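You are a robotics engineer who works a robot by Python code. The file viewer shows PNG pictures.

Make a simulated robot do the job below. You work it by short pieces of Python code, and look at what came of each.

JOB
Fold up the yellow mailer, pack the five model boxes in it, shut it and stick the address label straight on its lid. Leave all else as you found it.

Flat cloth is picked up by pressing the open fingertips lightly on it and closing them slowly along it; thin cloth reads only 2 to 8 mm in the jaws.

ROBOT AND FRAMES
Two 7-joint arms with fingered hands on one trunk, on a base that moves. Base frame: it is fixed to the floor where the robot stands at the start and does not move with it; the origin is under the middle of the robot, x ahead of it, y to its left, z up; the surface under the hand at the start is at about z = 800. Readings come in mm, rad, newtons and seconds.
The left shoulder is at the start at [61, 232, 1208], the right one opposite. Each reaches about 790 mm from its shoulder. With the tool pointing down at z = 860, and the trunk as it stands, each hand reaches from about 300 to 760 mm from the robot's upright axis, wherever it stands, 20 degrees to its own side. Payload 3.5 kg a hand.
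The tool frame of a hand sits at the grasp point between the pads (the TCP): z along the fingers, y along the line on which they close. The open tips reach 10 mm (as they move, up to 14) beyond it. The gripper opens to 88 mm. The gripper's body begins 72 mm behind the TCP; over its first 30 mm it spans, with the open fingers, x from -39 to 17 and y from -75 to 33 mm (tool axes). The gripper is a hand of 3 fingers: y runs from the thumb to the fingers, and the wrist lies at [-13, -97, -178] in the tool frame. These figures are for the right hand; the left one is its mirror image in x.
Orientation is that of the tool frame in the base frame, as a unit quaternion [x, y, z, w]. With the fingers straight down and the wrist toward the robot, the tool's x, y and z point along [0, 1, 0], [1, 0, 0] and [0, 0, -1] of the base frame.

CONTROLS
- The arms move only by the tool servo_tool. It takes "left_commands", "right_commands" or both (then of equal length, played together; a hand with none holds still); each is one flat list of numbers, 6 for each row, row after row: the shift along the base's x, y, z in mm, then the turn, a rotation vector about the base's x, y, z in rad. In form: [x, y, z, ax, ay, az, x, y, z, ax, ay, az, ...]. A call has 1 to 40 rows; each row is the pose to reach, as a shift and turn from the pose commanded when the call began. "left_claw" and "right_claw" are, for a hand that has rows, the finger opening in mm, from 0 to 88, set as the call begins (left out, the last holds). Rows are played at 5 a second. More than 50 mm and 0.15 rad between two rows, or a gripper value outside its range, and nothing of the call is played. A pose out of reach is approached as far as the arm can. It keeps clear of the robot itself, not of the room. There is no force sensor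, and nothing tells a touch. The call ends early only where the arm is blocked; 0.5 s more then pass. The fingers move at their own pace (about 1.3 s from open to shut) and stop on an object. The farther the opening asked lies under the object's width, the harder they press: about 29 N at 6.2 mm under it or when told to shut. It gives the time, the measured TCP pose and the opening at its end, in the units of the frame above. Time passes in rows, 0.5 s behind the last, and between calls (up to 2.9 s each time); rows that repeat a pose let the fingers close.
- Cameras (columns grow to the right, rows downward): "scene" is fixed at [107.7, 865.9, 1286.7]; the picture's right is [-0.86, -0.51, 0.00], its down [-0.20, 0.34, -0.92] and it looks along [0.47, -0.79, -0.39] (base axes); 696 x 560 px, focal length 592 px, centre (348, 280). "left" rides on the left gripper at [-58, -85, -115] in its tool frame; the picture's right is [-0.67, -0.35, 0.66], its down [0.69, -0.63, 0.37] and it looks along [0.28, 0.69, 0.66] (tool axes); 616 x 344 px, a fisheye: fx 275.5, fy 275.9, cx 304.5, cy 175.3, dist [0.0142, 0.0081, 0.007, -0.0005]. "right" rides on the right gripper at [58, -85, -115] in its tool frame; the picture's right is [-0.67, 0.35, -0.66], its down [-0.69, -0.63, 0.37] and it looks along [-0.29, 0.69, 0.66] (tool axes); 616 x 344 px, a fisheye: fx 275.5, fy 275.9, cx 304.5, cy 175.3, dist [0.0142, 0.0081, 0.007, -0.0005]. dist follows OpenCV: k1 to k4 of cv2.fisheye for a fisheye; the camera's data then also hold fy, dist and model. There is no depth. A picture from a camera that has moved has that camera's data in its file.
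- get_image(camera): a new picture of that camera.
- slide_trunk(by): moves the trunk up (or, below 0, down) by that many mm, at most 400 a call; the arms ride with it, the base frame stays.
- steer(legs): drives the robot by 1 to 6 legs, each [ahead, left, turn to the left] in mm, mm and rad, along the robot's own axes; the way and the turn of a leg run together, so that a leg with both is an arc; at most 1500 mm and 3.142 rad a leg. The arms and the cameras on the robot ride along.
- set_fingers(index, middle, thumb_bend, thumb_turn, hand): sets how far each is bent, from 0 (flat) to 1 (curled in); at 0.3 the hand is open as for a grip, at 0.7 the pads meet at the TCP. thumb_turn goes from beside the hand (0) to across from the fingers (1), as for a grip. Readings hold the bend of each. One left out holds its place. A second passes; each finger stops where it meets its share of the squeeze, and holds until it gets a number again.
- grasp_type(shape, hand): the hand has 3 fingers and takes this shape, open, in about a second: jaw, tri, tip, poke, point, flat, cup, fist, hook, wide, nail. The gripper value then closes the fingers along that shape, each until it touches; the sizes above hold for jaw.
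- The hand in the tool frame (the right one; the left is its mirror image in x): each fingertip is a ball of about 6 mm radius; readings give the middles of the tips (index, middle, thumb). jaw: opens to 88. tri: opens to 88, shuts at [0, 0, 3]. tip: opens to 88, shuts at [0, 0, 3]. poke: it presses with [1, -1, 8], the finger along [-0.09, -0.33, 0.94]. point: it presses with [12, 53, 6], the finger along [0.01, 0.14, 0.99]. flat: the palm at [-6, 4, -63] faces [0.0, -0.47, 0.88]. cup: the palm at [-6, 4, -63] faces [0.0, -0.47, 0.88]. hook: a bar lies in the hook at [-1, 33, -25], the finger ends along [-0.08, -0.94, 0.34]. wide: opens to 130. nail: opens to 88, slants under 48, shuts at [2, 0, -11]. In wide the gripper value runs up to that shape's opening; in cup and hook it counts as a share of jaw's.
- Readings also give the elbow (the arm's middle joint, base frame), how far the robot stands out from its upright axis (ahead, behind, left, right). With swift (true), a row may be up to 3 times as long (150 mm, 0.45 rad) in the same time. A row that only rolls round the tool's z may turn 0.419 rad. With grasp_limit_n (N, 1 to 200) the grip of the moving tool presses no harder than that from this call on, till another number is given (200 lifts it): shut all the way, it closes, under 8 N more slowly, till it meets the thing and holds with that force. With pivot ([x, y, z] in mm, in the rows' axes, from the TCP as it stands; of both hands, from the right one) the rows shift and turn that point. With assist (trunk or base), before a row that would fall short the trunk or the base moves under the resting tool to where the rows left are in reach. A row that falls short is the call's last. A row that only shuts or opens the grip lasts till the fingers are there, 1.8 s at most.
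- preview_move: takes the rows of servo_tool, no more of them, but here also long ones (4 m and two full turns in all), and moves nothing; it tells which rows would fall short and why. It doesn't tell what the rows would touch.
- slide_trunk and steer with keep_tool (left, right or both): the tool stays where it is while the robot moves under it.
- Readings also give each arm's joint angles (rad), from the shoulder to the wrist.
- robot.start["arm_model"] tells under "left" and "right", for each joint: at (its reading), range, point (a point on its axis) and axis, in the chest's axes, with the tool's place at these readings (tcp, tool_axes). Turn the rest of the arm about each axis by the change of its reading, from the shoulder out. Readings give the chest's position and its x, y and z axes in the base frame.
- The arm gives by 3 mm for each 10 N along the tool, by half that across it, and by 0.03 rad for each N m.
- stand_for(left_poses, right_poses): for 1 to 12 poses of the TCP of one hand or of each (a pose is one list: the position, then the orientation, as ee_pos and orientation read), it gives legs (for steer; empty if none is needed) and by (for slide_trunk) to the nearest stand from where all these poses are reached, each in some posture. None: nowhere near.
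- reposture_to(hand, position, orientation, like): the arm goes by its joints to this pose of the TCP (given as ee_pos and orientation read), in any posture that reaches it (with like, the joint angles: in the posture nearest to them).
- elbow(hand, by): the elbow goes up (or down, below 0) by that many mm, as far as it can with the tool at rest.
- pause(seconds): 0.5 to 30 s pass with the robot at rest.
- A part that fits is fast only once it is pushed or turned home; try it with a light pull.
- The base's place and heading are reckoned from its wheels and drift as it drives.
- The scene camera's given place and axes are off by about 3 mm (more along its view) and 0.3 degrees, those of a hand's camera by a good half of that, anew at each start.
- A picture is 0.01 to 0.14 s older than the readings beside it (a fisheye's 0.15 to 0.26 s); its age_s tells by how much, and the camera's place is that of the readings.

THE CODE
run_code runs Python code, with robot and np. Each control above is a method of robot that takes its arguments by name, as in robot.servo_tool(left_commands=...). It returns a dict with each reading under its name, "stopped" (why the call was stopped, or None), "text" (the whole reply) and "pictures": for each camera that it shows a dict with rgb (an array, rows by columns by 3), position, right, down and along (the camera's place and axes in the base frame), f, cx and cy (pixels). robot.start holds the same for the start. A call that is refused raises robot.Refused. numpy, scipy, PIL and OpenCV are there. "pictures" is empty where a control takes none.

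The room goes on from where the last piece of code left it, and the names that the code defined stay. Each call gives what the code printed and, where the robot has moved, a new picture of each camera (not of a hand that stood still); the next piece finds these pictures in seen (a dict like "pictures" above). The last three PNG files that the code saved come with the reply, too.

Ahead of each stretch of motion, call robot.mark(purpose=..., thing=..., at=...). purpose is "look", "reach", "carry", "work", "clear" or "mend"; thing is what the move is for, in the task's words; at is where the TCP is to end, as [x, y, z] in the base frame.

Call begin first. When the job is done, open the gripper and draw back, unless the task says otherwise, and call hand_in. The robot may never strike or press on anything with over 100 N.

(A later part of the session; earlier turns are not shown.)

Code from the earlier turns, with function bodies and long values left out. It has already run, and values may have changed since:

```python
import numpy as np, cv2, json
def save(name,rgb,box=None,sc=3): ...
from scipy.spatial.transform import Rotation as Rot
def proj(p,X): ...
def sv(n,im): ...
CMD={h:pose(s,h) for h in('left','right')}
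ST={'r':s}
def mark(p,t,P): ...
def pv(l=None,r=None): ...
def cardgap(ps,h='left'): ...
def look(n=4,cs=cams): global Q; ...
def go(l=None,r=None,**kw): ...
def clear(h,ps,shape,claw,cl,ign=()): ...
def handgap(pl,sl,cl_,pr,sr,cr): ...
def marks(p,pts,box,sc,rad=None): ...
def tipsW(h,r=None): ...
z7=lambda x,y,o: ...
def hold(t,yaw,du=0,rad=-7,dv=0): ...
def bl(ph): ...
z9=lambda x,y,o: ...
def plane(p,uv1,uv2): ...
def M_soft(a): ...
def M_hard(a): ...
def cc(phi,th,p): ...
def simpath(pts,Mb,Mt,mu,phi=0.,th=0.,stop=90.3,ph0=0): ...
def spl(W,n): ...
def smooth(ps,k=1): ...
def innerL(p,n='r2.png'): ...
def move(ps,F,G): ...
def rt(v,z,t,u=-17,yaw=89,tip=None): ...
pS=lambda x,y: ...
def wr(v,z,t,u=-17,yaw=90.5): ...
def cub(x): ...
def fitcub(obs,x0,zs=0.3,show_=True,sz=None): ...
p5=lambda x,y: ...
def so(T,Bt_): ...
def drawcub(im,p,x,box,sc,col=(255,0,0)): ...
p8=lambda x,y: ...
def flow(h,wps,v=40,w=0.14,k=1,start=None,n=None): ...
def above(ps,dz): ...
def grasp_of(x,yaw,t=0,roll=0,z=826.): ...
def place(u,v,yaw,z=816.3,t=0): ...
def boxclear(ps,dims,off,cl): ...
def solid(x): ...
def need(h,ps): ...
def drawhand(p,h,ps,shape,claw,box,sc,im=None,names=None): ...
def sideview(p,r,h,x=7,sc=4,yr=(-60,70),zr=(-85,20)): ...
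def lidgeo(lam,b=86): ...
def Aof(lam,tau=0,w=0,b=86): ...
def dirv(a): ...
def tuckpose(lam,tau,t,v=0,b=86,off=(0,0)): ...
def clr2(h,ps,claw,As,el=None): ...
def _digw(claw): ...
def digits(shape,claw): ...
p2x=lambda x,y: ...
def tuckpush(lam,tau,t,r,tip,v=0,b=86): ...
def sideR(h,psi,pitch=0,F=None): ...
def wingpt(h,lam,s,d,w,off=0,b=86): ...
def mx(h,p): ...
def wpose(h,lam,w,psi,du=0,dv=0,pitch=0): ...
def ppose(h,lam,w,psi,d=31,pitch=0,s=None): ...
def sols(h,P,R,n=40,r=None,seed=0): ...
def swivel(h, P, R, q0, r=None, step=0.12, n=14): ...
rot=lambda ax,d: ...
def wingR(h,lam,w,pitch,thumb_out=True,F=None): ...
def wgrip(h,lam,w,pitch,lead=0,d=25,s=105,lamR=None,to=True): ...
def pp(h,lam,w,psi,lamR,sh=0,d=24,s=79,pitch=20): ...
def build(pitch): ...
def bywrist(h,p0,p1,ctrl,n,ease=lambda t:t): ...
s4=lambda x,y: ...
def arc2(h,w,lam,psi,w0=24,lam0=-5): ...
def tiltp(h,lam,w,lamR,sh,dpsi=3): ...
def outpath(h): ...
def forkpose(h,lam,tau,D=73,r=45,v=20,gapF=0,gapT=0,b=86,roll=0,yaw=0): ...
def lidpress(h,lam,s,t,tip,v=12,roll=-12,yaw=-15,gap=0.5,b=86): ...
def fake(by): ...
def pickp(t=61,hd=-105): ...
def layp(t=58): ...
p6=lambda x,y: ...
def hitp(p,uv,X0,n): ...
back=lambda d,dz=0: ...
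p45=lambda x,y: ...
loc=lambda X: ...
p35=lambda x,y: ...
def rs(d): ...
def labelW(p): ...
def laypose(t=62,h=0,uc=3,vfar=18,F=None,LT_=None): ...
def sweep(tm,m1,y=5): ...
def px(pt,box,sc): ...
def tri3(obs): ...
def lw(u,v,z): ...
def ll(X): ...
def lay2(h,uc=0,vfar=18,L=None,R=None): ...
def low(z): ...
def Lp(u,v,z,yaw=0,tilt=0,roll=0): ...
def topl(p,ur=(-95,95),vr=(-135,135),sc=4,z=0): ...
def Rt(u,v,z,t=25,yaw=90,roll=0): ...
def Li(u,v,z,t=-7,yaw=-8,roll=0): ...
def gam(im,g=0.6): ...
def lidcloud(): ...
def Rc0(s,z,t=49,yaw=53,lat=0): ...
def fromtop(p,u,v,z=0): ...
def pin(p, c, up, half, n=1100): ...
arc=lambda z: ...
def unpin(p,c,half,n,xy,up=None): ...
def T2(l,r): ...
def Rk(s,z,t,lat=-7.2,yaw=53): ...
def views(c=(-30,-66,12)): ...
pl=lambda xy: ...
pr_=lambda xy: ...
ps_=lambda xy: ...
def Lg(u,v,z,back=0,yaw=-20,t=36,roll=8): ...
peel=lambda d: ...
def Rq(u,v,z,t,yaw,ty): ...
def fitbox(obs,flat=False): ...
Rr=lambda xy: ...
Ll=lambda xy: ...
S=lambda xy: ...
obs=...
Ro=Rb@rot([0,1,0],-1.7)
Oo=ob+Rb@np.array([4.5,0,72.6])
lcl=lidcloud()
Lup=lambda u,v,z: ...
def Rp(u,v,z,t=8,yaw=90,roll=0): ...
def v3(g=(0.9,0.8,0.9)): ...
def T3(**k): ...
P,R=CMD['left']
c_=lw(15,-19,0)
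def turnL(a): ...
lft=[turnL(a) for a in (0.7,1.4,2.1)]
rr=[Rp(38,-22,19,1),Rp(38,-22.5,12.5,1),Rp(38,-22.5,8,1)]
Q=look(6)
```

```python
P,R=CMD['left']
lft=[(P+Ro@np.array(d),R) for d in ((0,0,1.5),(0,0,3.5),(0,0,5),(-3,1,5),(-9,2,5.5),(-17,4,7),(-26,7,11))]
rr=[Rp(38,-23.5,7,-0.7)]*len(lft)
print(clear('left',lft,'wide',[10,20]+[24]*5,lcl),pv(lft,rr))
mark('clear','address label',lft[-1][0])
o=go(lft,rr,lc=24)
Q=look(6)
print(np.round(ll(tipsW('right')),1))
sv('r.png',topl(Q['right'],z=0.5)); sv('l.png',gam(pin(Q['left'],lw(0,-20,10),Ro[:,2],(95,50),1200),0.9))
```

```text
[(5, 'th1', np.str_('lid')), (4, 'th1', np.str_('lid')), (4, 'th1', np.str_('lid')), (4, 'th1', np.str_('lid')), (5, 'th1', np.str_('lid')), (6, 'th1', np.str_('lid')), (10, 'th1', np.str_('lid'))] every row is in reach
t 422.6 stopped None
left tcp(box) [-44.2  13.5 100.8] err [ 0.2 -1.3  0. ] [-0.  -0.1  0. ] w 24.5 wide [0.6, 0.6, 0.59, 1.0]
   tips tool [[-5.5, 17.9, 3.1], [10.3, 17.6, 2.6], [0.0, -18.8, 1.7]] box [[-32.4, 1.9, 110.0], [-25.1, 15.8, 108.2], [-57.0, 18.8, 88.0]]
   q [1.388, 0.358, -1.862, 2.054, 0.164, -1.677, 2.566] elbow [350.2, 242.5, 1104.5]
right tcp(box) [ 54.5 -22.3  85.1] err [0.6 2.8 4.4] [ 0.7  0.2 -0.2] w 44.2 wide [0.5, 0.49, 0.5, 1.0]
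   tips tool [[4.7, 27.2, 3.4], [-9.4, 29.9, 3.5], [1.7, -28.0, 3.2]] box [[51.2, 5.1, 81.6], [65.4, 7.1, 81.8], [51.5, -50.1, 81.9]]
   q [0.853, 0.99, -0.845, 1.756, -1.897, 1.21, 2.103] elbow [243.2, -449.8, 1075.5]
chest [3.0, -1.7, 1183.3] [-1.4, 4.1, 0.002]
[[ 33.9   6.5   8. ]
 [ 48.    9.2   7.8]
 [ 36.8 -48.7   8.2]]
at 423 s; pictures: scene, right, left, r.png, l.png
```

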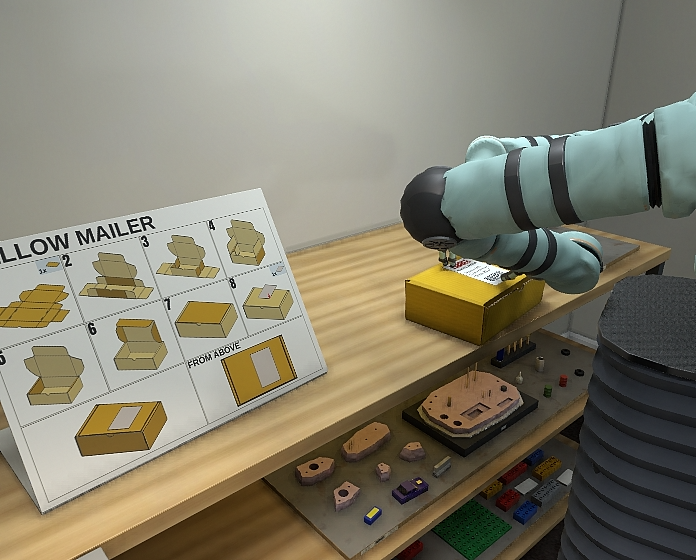

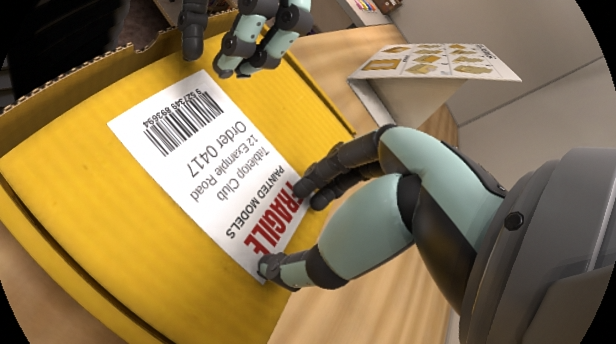

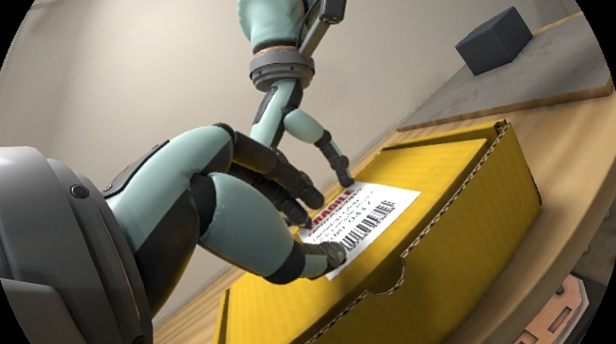

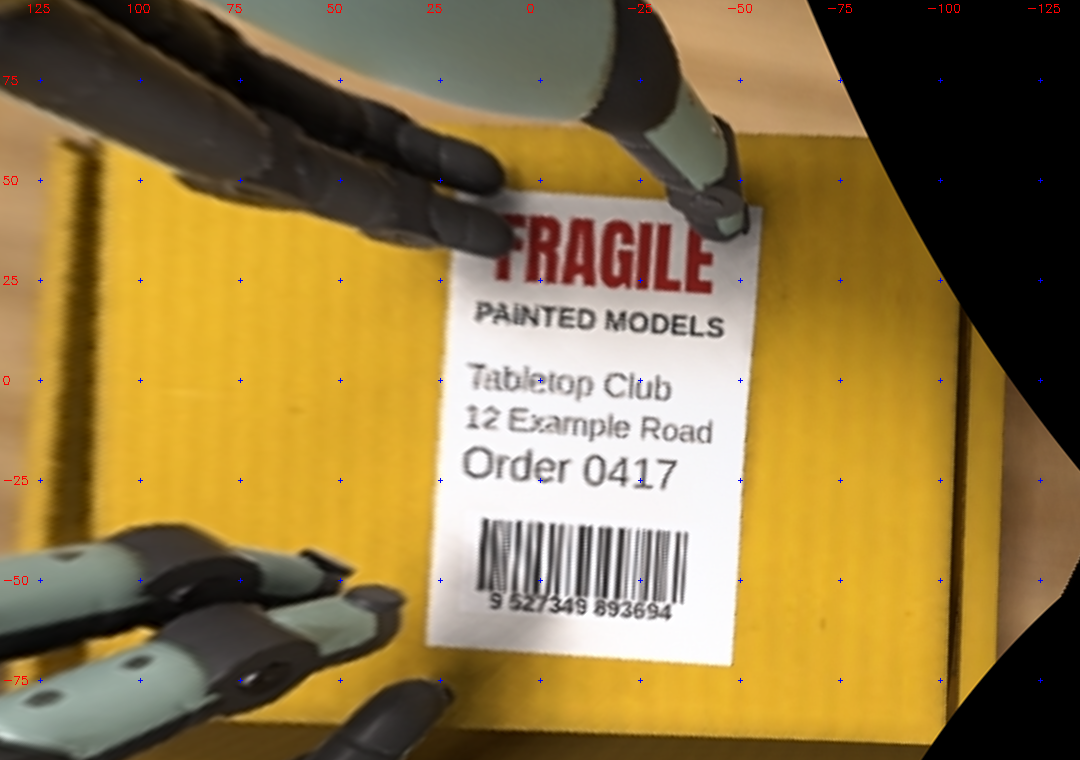

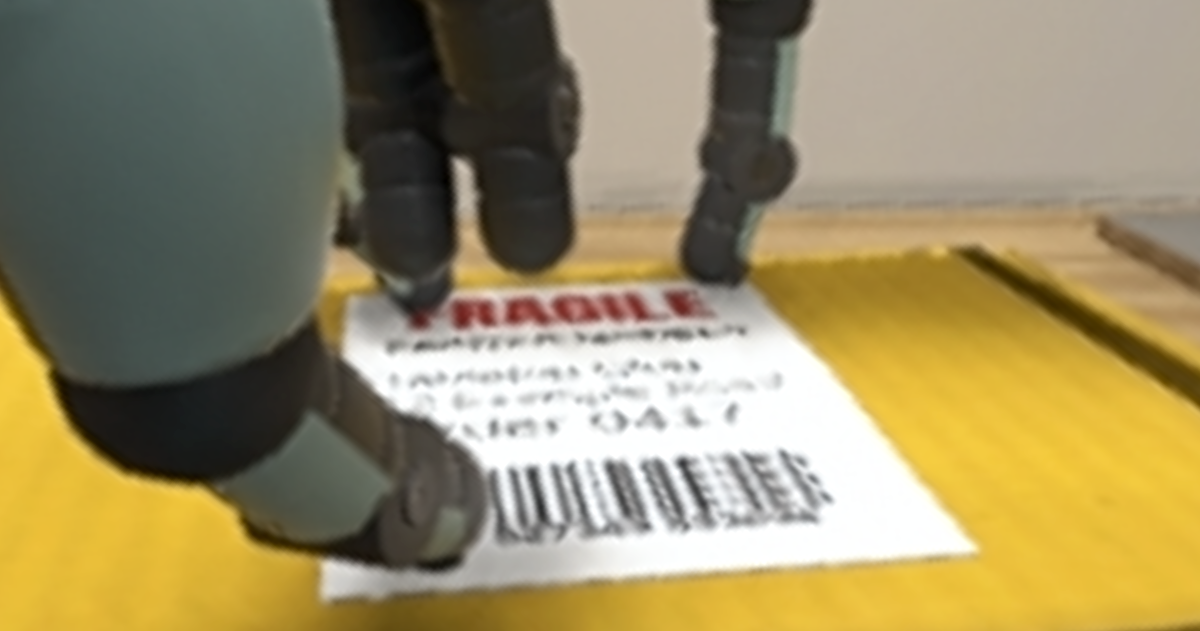

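```python
Q=look(8)
sv('s.png',gam(cv2.resize(Q['scene']['rgb'][230:365,390:570],None,fx=7,fy=7,interpolation=cv2.INTER_CUBIC),0.8))
sv('l.png',gam(cv2.resize(Q['left']['rgb'][100:344,200:570],None,fx=3.5,fy=3.5,interpolation=cv2.INTER_CUBIC),0.8))
sv('r.png',gam(cv2.resize(Q['right']['rgb'][0:344,0:400],None,fx=3,fy=3,interpolation=cv2.INTER_CUBIC),0.8))
```

```text
at 423 s; pictures: s.png, l.png, r.png
```

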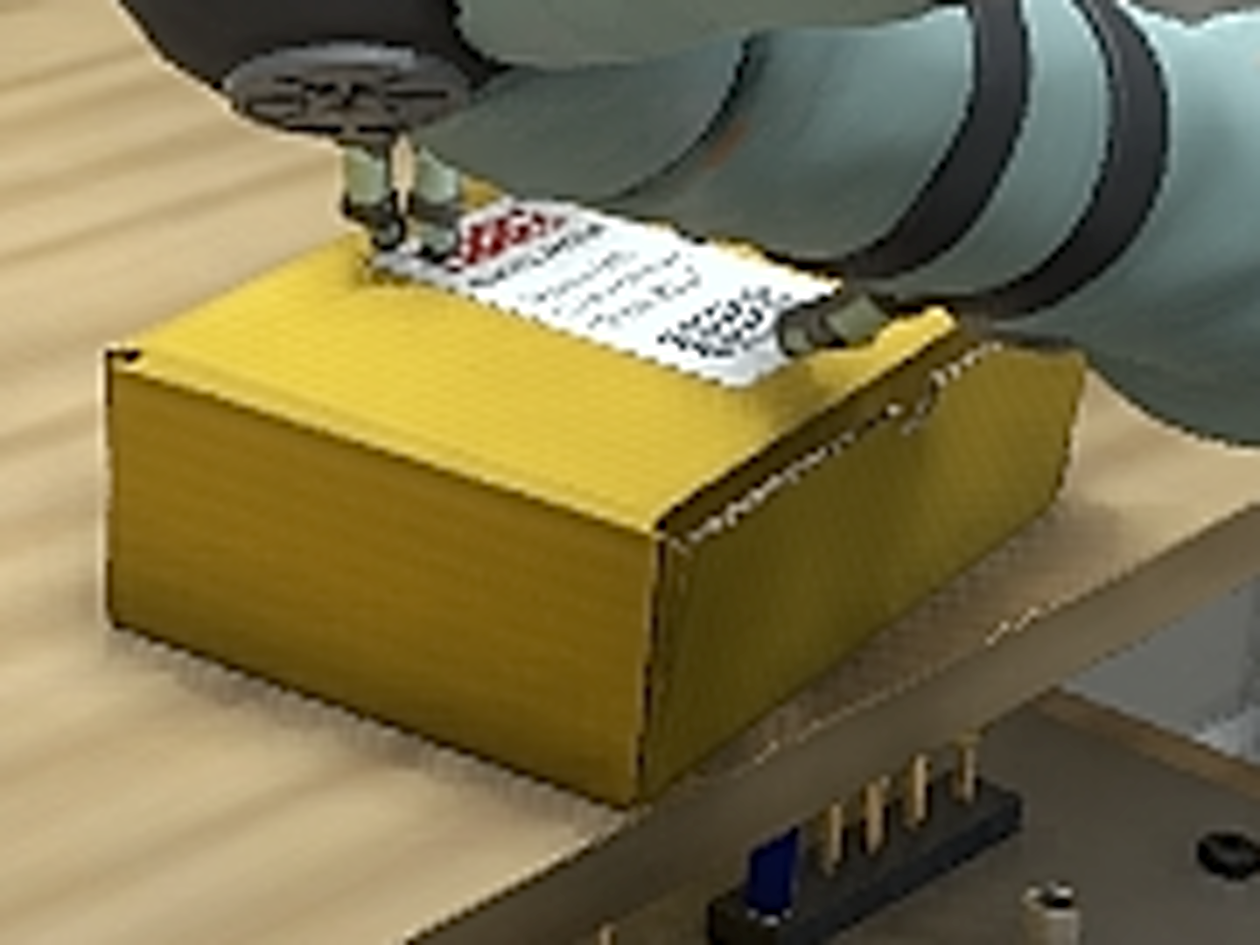

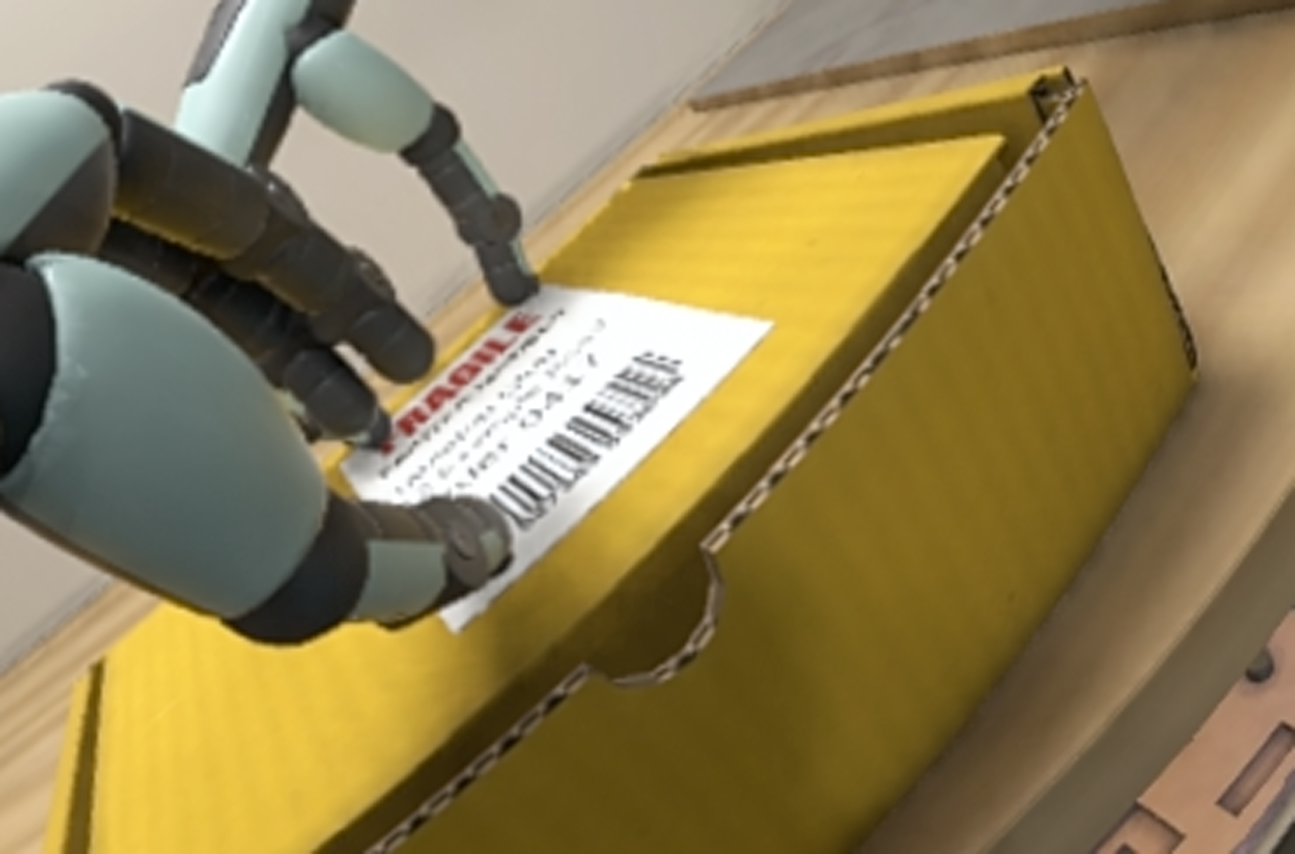

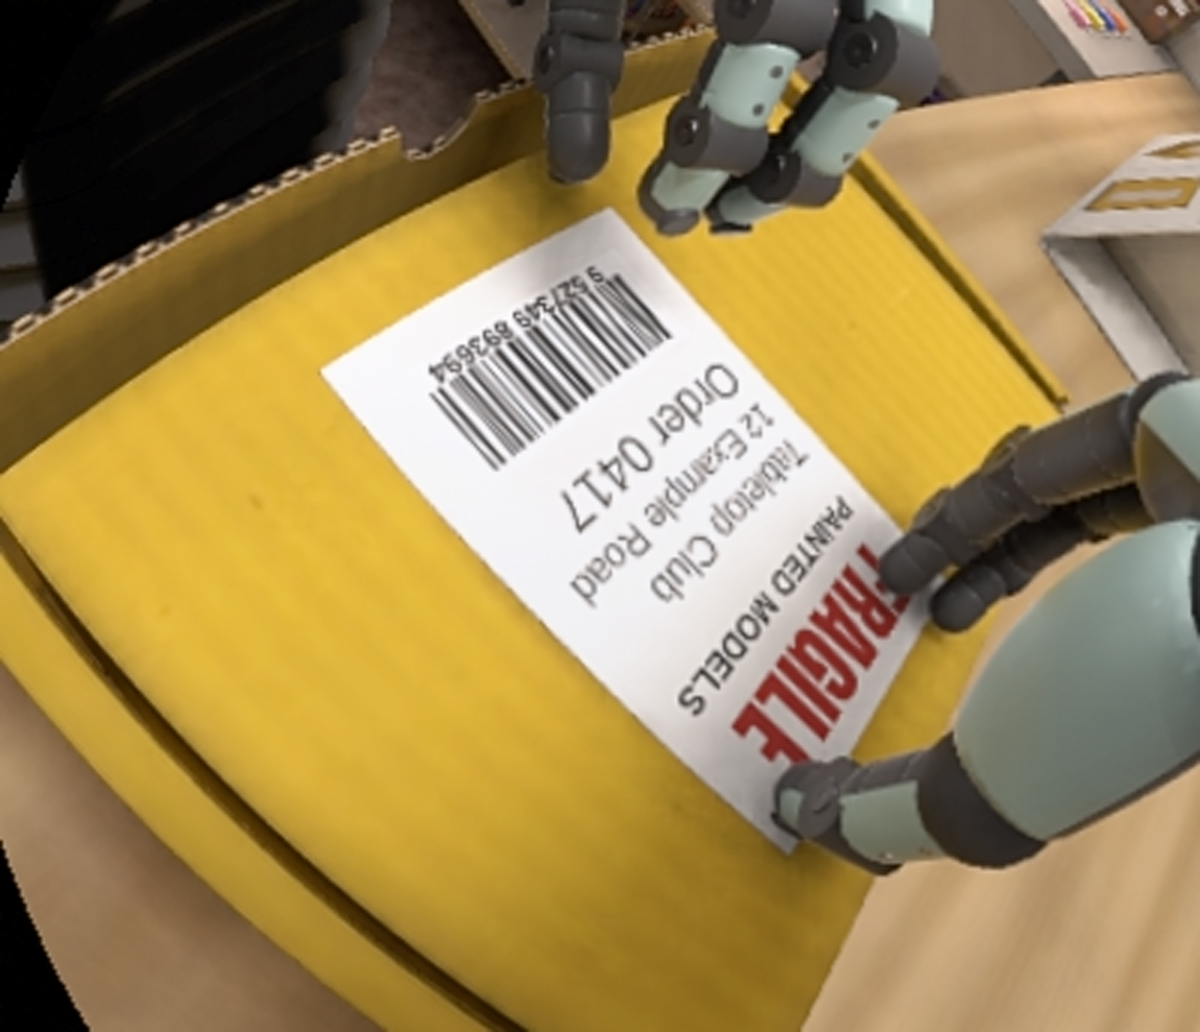

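```python
Q=look(6)
save('/tmp/a.png',Q['scene']['rgb'],None,2)
save('/tmp/b.png',Q['left']['rgb'],None,2)
save('/tmp/c.png',Q['right']['rgb'],None,2)
print(ST['r']['text'])
```

```text
clock: 422.6
left_ee_pos: [371.4, -114.5, 900.8]
left_orientation: [0.828, 0.452, 0.096, 0.317]
left_grip_width: 24.5
left_shape: wide
left_bend: [0.6, 0.6, 0.59, 1.0]
left_fingertips: [[-5.5, 17.9, 3.1], [10.3, 17.6, 2.6], [0.0, -18.8, 1.7]]
left_joint angles: [1.388, 0.358, -1.862, 2.054, 0.164, -1.677, 2.566]
left_elbow: [350.2, 242.5, 1104.5]
right_ee_pos: [465.8, -160.3, 885.1]
right_orientation: [0.077, 0.997, -0.001, 0.013]
right_grip_width: 44.2
right_shape: wide
right_bend: [0.5, 0.49, 0.5, 1.0]
right_fingertips: [[4.7, 27.2, 3.4], [-9.4, 29.9, 3.5], [1.7, -28.0, 3.2]]
right_joint angles: [0.853, 0.99, -0.845, 1.756, -1.897, 1.21, 2.103]
right_elbow: [243.2, -449.8, 1075.5]
left joints allow a turn about the tool's z of: [1.745, -1.396]
right joints allow a turn about the tool's z of: [0.698, -4.712]
trunk travel left (down, up): [-260.0, 195.0]
robot x, y, heading: [-1.4, 4.1, 0.002]
stands out: [514.0, 230.0, 317.0, 523.0]
chest position: [3.0, -1.7, 1183.3]
chest axes: [[0.9947, 0.0001, -0.1026], [0.0, 1.0, 0.0006], [0.1026, -0.0006, 0.9947]]
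at 423 s; pictures: a.png, b.png, c.png
```

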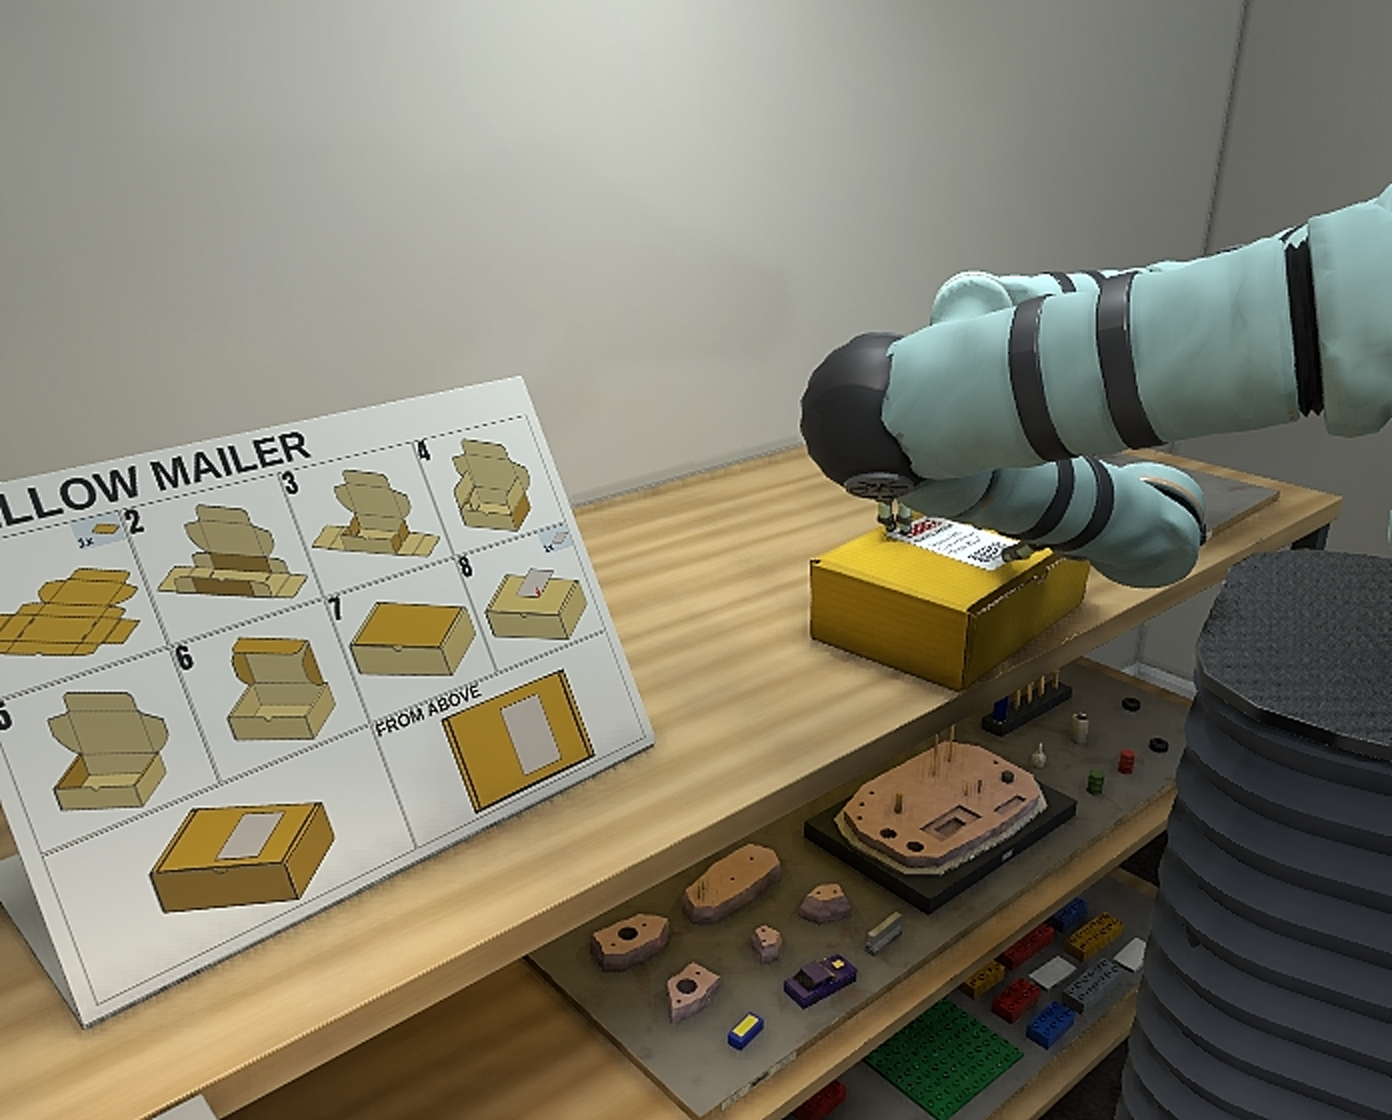

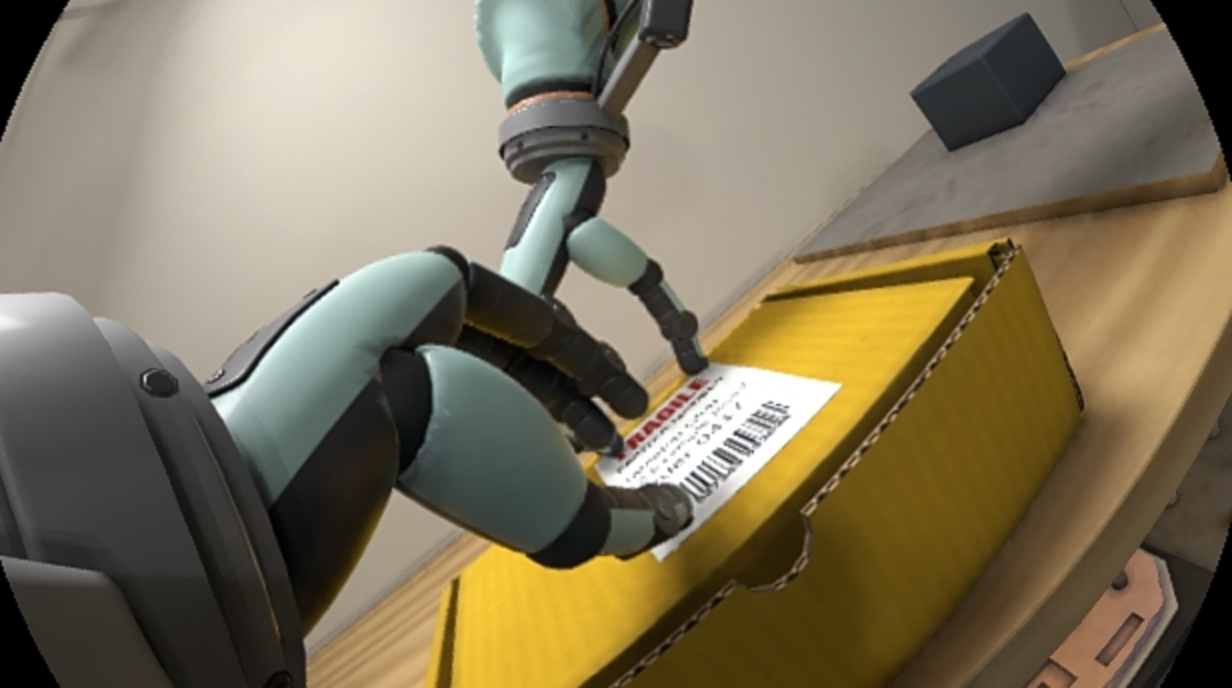

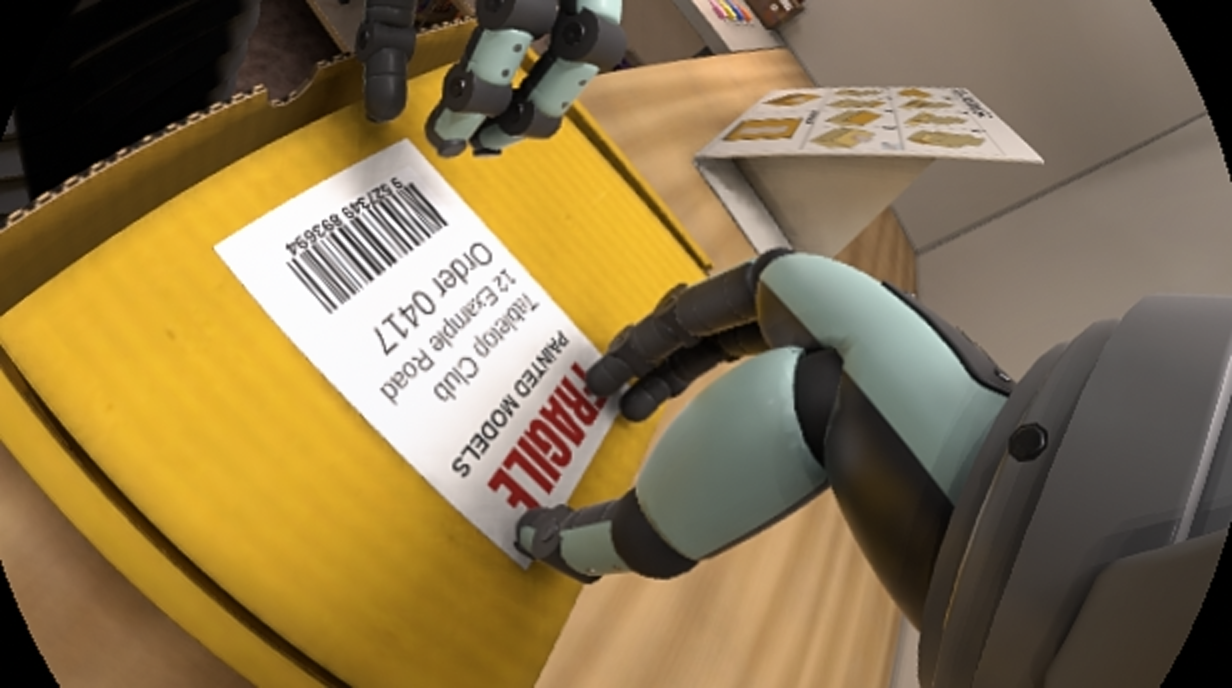

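```python
try:
    print([(np.round(u,1),X) for p,u,X in obs])
except Exception as e: print(e)
bs=(395,245,560,355); save('/tmp/a.png',Q['scene']['rgb'],bs,8)
bl=(400,100,616,260); save('/tmp/b.png',Q['left']['rgb'],bl,6)
sv('/tmp/c.png',topl(Q['right'],ur=(-125,85),vr=(-135,135),sc=4))
```

```text
[(array([399.6, 316.4]), (77.5, 118.5, 0)), (array([474.2, 341.8]), (-77.5, 118.5, 0)), (array([398.9, 278.4]), (77.5, 118.5, 75)), (array([477.9, 302.4]), (-77.5, 118.5, 75)), (array([184.8, 339.1]), (-77.5, -118.5, 0)), (array([284.2, 258.8]), (-77.5, -118.5, 75)), (array([384.8, 311.1]), (77.5, -118.5, 75)), (array([418.2, 187.9]), (77.5, -118.5, 75)), (array([586.8, 184.2]), (-77.5, -118.5, 75))]
at 423 s; pictures: a.png, b.png, c.png
```

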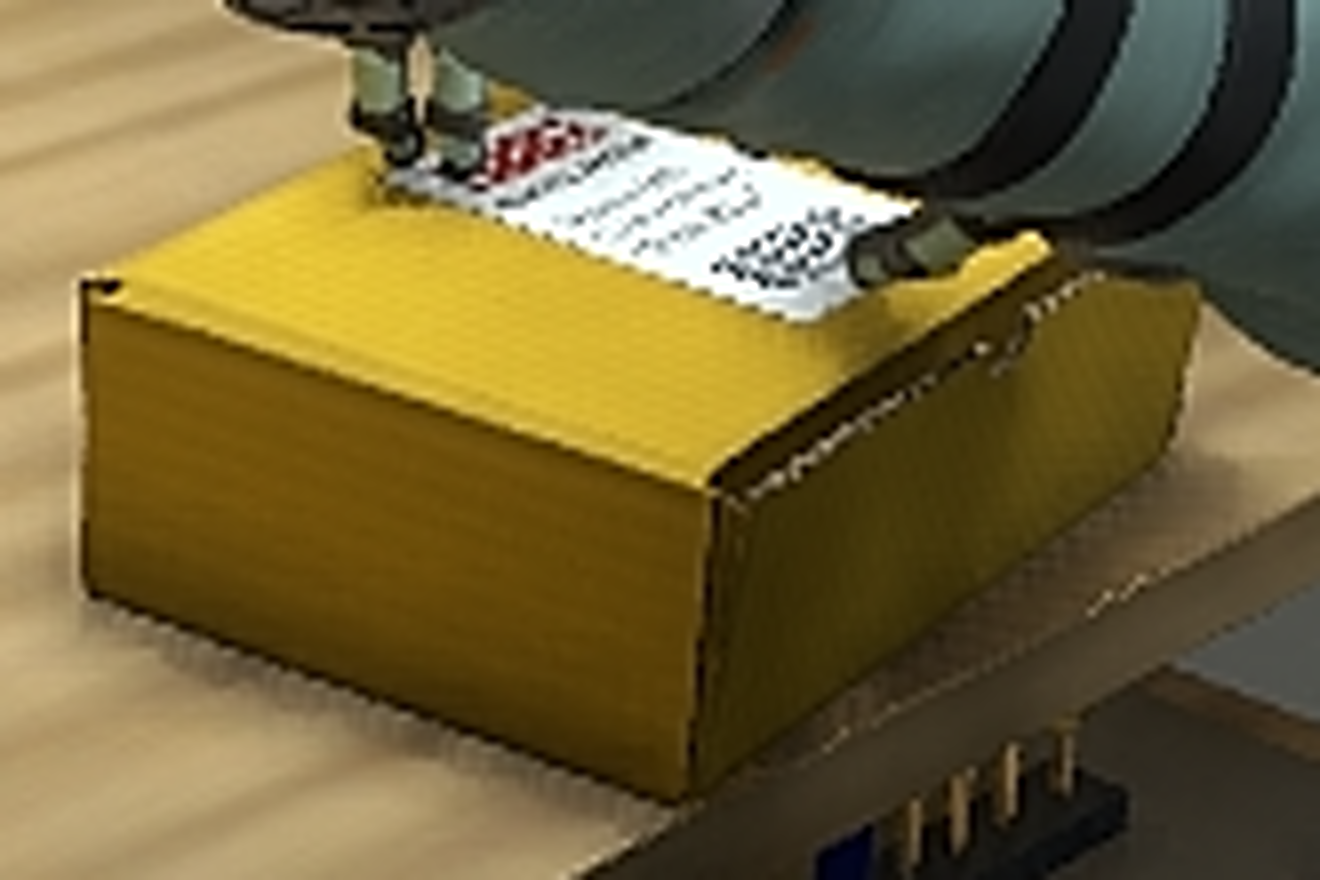

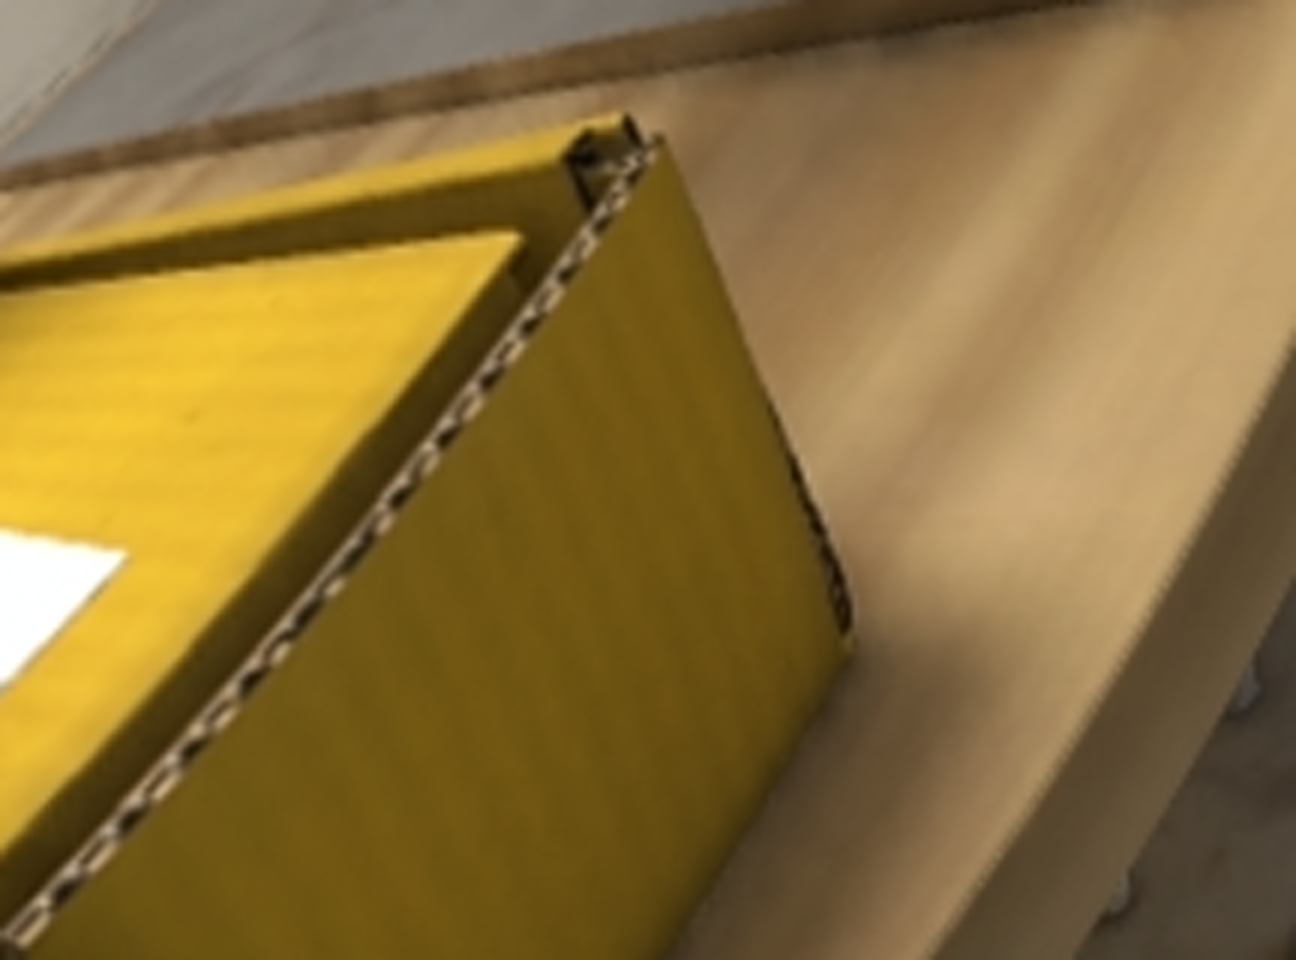

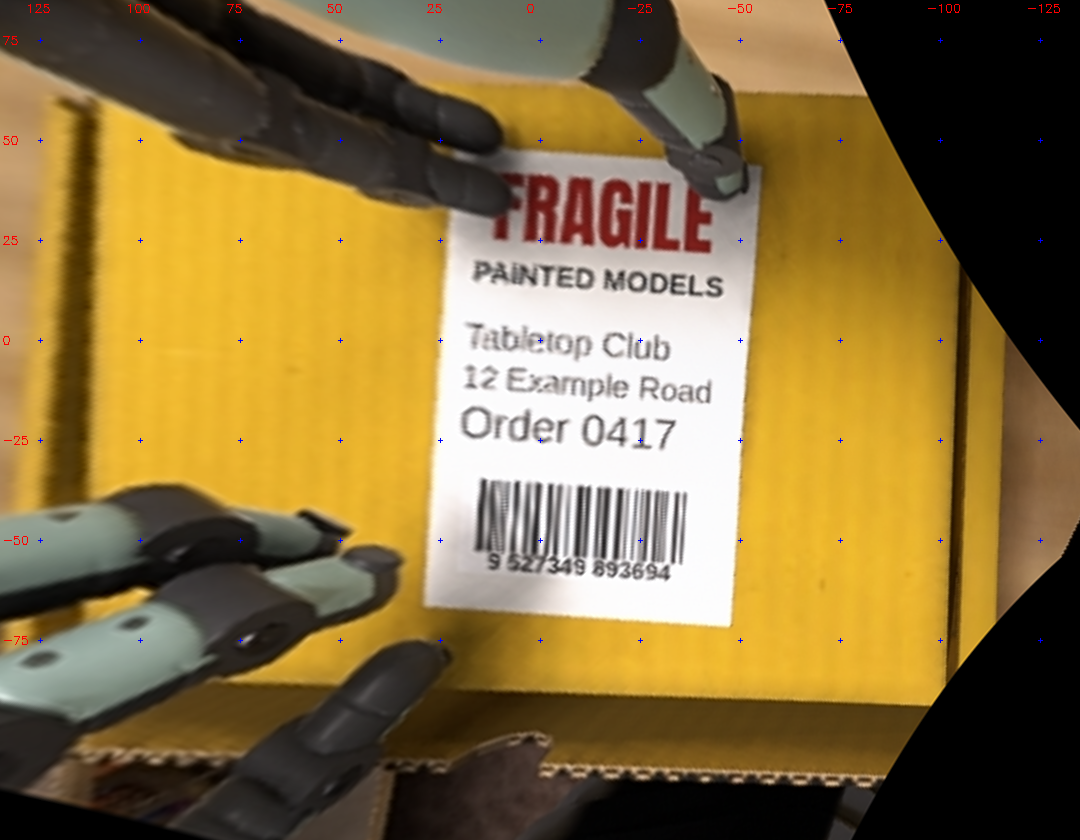

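```python
S_,L_=Q['scene'],Q['left']
obs=[(S_,px((85,595),bs,8),(77.5,118.5,0)),(S_,px((680,803),bs,8),(-77.5,118.5,0)),(S_,px((82,283),bs,8),(77.5,118.5,75)),(S_,px((712,490),bs,8),(-77.5,118.5,75)),
     (L_,px((628,113),bl,6),(-77.5,-118.5,75)),(L_,px((853,630),bl,6),(-77.5,-118.5,0))]
ob,Rb,res=fitbox(obs,True); print(ob,np.degrees(np.arctan2(Rb[1,0],Rb[0,0])),res)
ob2,Rb2,res2=fitbox(obs,False); print(ob2,Rot.from_matrix(Rb2).as_euler('xyz',degrees=True),res2)
Oo_old,Ro_old=Oo.copy(),Ro.copy()
Ro=Rb@rot([0,1,0],-1.7); Oo=ob+Rb@np.array([4.5,0,72.6]); lcl=lidcloud()
for h in ('left','right'): print(h,np.round([ll(t) for t in tipsW(h)],1), np.round(ll(CMD[h][0]),1))
# lid's front right corner, from left and right cameras
X,e=tri3([(L_,px((522,235),bl,6)),(Q['right'],proj(Q['right'],Oo_old+Ro_old@np.array([-91.5,-101.5,0])))]); print('lid FR',np.round(Rb.T@(X-ob),1),e)
X,e=tri3([(L_,px((128,553),bl,6)),(Q['right'],proj(Q['right'],Oo_old+Ro_old@np.array([-71.5,-47.8,0])))]); print('label FR',np.round(Rb.T@(X-ob),1),e)
sv('/tmp/a.png',topl(Q['right'],ur=(-110,95),vr=(-135,135),sc=4))
sv('/tmp/b.png',topl(Q['left'],ur=(-110,95),vr=(-135,135),sc=4))
sv('/tmp/c.png',topl(Q['scene'],ur=(-110,95),vr=(-135,135),sc=4))
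```

```text
[ 411.12582362 -129.94913571  800.        ] -10.448998080206056 [-1.1 -1.1 -0.3  0.7  2.4  1.7 -0.4 -1.2 -1.2 -0.2  0.6  0.3]
[ 411.62199125 -130.81635685  799.47107396] [  0.03266414  -0.08257517 -10.38226579] [-1.2 -1.2 -0.4  0.7  2.5  1.7 -0.3 -1.1 -1.1  0.   0.4  0.1]
left [[-32.6  -2.7  38.4]
 [-26.5  11.8  36.4]
 [-59.1  12.3  17.1]] [-45.8   9.3  29.5]
right [[ 49.6   7.1   7.5]
 [ 63.7  10.2   7.4]
 [ 54.2 -48.    7.7]] [ 54.6 -22.7   6.5]
lid FR [ -68.  -104.9   69.9] [0.5, 0.2]
label FR [-49.2 -51.8  72.1] [1.2, 0.6]
at 423 s; pictures: a.png, b.png, c.png
```

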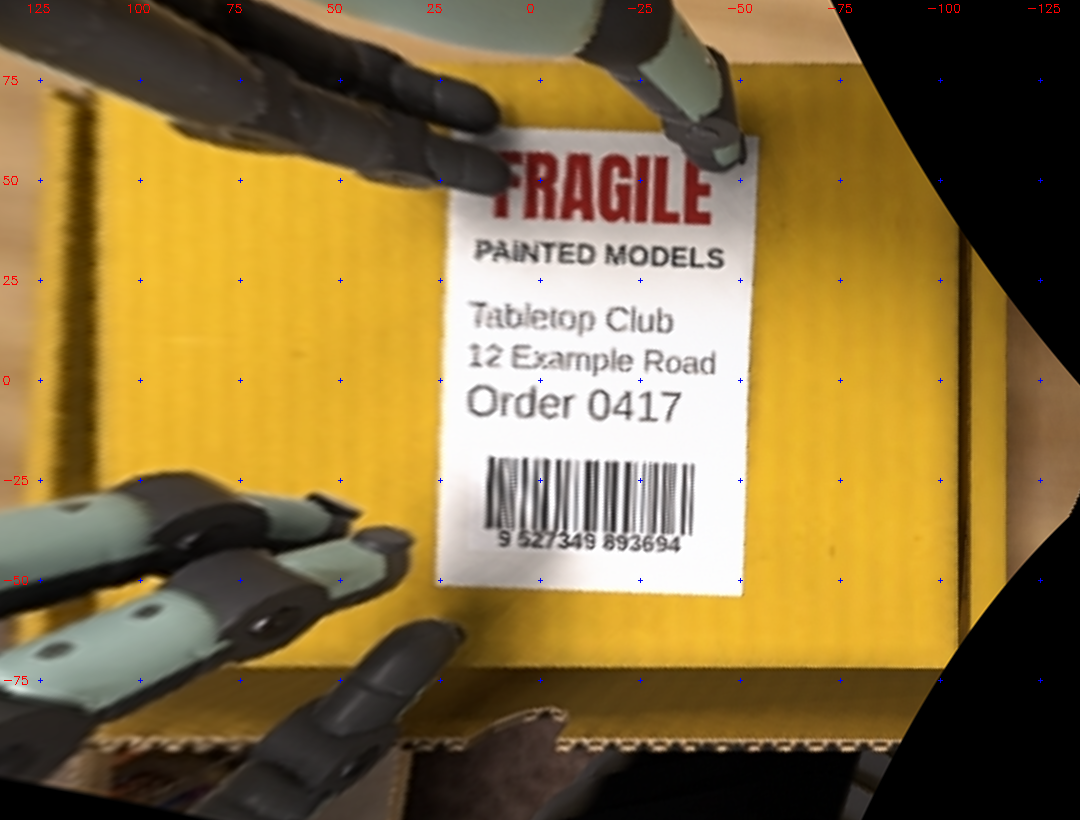

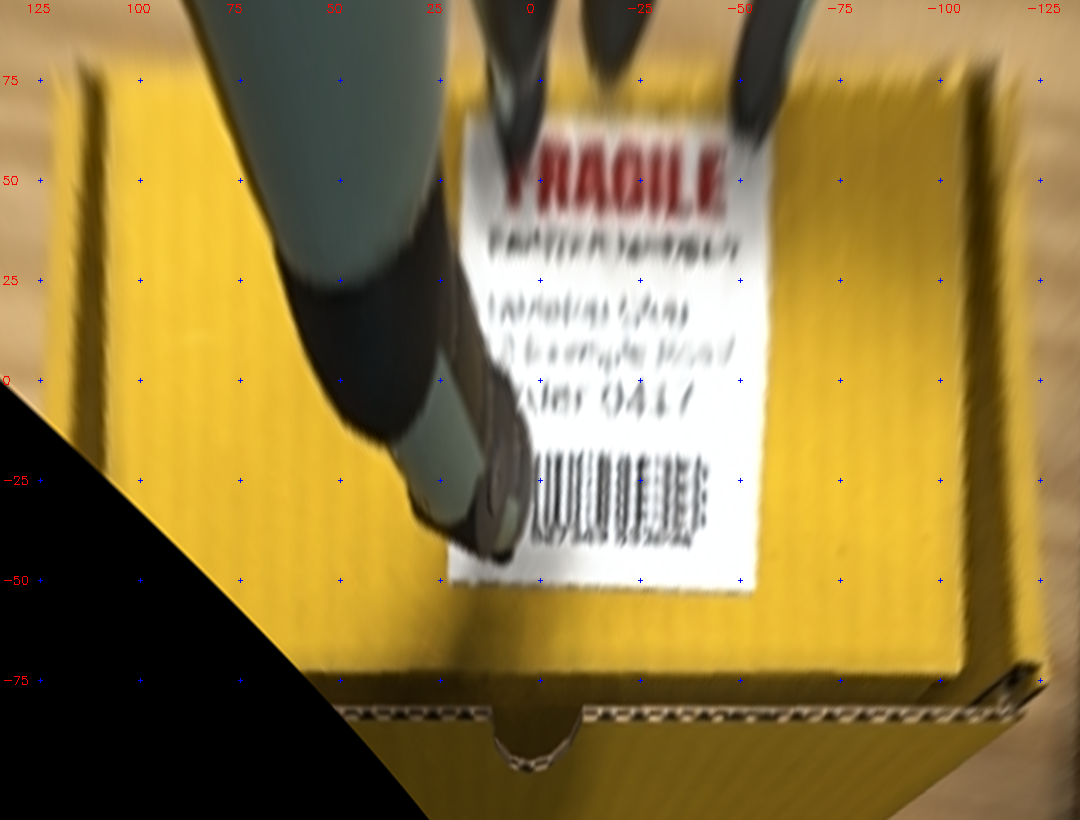

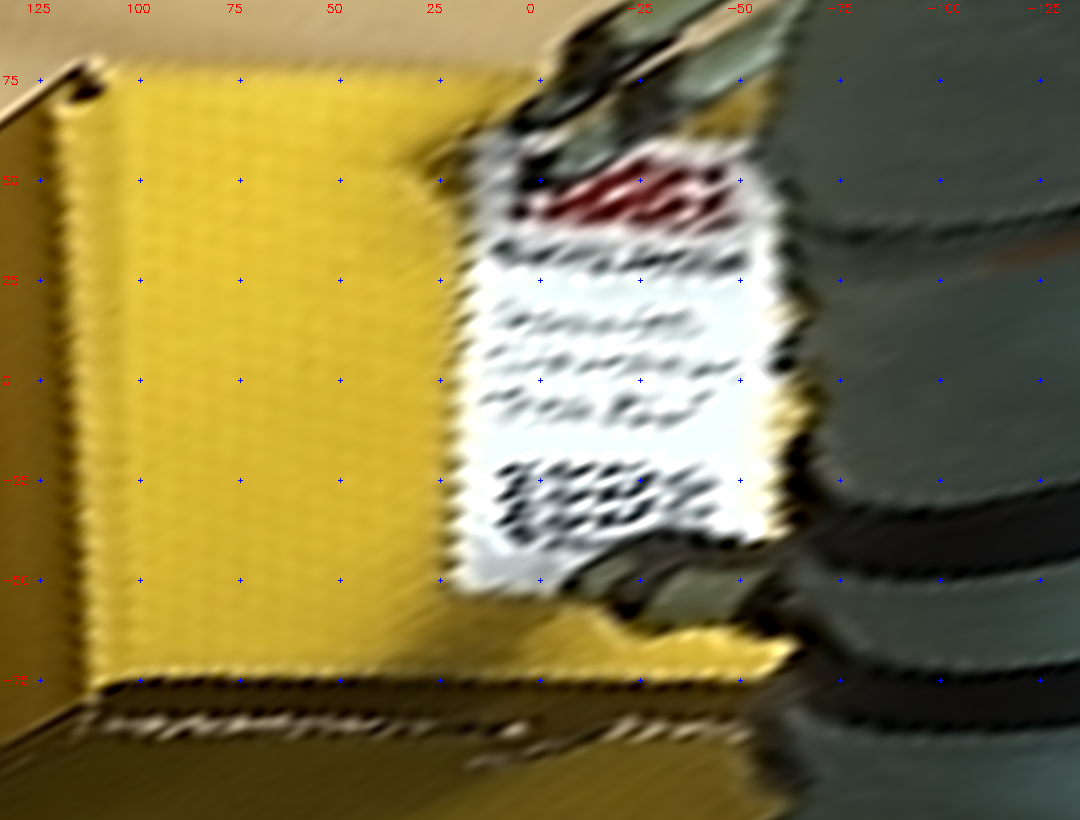

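```python
Rl=Ro.T@CMD['left'][1]; print(np.round(Rl,3))
Rr=Ro.T@CMD['right'][1]; print(np.round(Rr,3))
for yaw in (-45,-34,-25):
  for tilt in (36,45,55):
    for u in (-92,):
        p=Lp(u,25,-8,yaw,tilt,0)
        print(yaw,tilt,u,clear('left',[p],'wide',0,lcl),handgap([p],'wide',0,[Rp(-47,-12,7,0)],'wide',50),cardgap([p]))
```

```text
[[ 0.413  0.766  0.493]
 [ 0.9   -0.259 -0.351]
 [-0.141  0.588 -0.797]]
[[-1.    -0.031  0.   ]
 [-0.031  0.999 -0.011]
 [-0.    -0.011 -1.   ]]
-45 36 -92 [(-4, 'md1', np.str_('front'))] [(6, 'md2', 'ix2')] (np.float64(261.64463773406567), 'fore', 0)
-45 45 -92 [(-4, 'md1', np.str_('front'))] [(10, 'md2', 'ix2')] (np.float64(260.43706017666386), 'fore', 0)
-45 55 -92 [(-5, 'md1', np.str_('front'))] [(15, 'md2', 'ix2')] (np.float64(257.169356073162), 'fore', 0)
-34 36 -92 [(-4, 'md1', np.str_('front'))] [(6, 'md2', 'ix2')] (np.float64(262.3715329492739), 'fore', 0)
-34 45 -92 [(-5, 'md1', np.str_('front'))] [(11, 'md2', 'ix2')] (np.float64(262.3715329492739), 'fore', 0)
-34 55 -92 [(-5, 'md1', np.str_('front'))] [(17, 'md2', 'ix2')] (np.float64(261.7904924244347), 'fore', 0)
-25 36 -92 [(-5, 'ix1', np.str_('front'))] [(7, 'md2', 'ix2')] (np.float64(262.37153294927396), 'fore', 0)
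-25 45 -92 [(-5, 'md1', np.str_('front'))] [(13, 'md2', 'ix2')] (np.float64(262.37153294927396), 'fore', 0)
-25 55 -92 [(-6, 'md1', np.str_('front'))] [(19, 'md2', 'ix2')] (np.float64(262.3715329492739), 'fore', 0)
at 423 s; pictures: none, as the robot has not moved
```

```python
for u in (-100,-98,-96,-94): print(u,clear('left',[Lp(u,36,-9,-34,52)],'wide',0,lcl))
pl=flow('left',[Lp(-85,22,30,-34,42),Lp(-106,33,12,-34,49),Lp(-104,36,-9,-34,52),Lp(-97.5,36,-9,-34,52)],v=22)
print(len(pl),[np.round(ll(p[0])).tolist() for p in pl])
cl=clear('left',pl,'wide',np.maximum(24-8*np.arange(1,len(pl)+1),0),lcl); print(cl)
print(pv(pl,None)); print(cardgap(pl))
print(handgap([pl[-1]],'wide',0,[Rp(-47,-12,7,0)],'wide',58))
```

```text
-100 [(-2, 'md1', np.str_('front'))]
-98 [(-4, 'md1', np.str_('front'))]
-96 [(-6, 'md1', np.str_('front'))]
-94 [(-7, 'md1', np.str_('front'))]
5 [[-65.0, 15.0, 30.0], [-82.0, 22.0, 27.0], [-96.0, 28.0, 18.0], [-101.0, 33.0, 5.0], [-97.0, 36.0, -9.0]]
[(12, 'th1', np.str_('lid')), (10, 'th1', np.str_('front')), (10, 'th1', np.str_('front')), (1, 'md1', np.str_('front')), (-5, 'md1', np.str_('front'))]
every row is in reach
(np.float64(262.29793975568145), 'fore', 4)
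[(24, 'md2', 'ix2')]
at 423 s; pictures: scene
```

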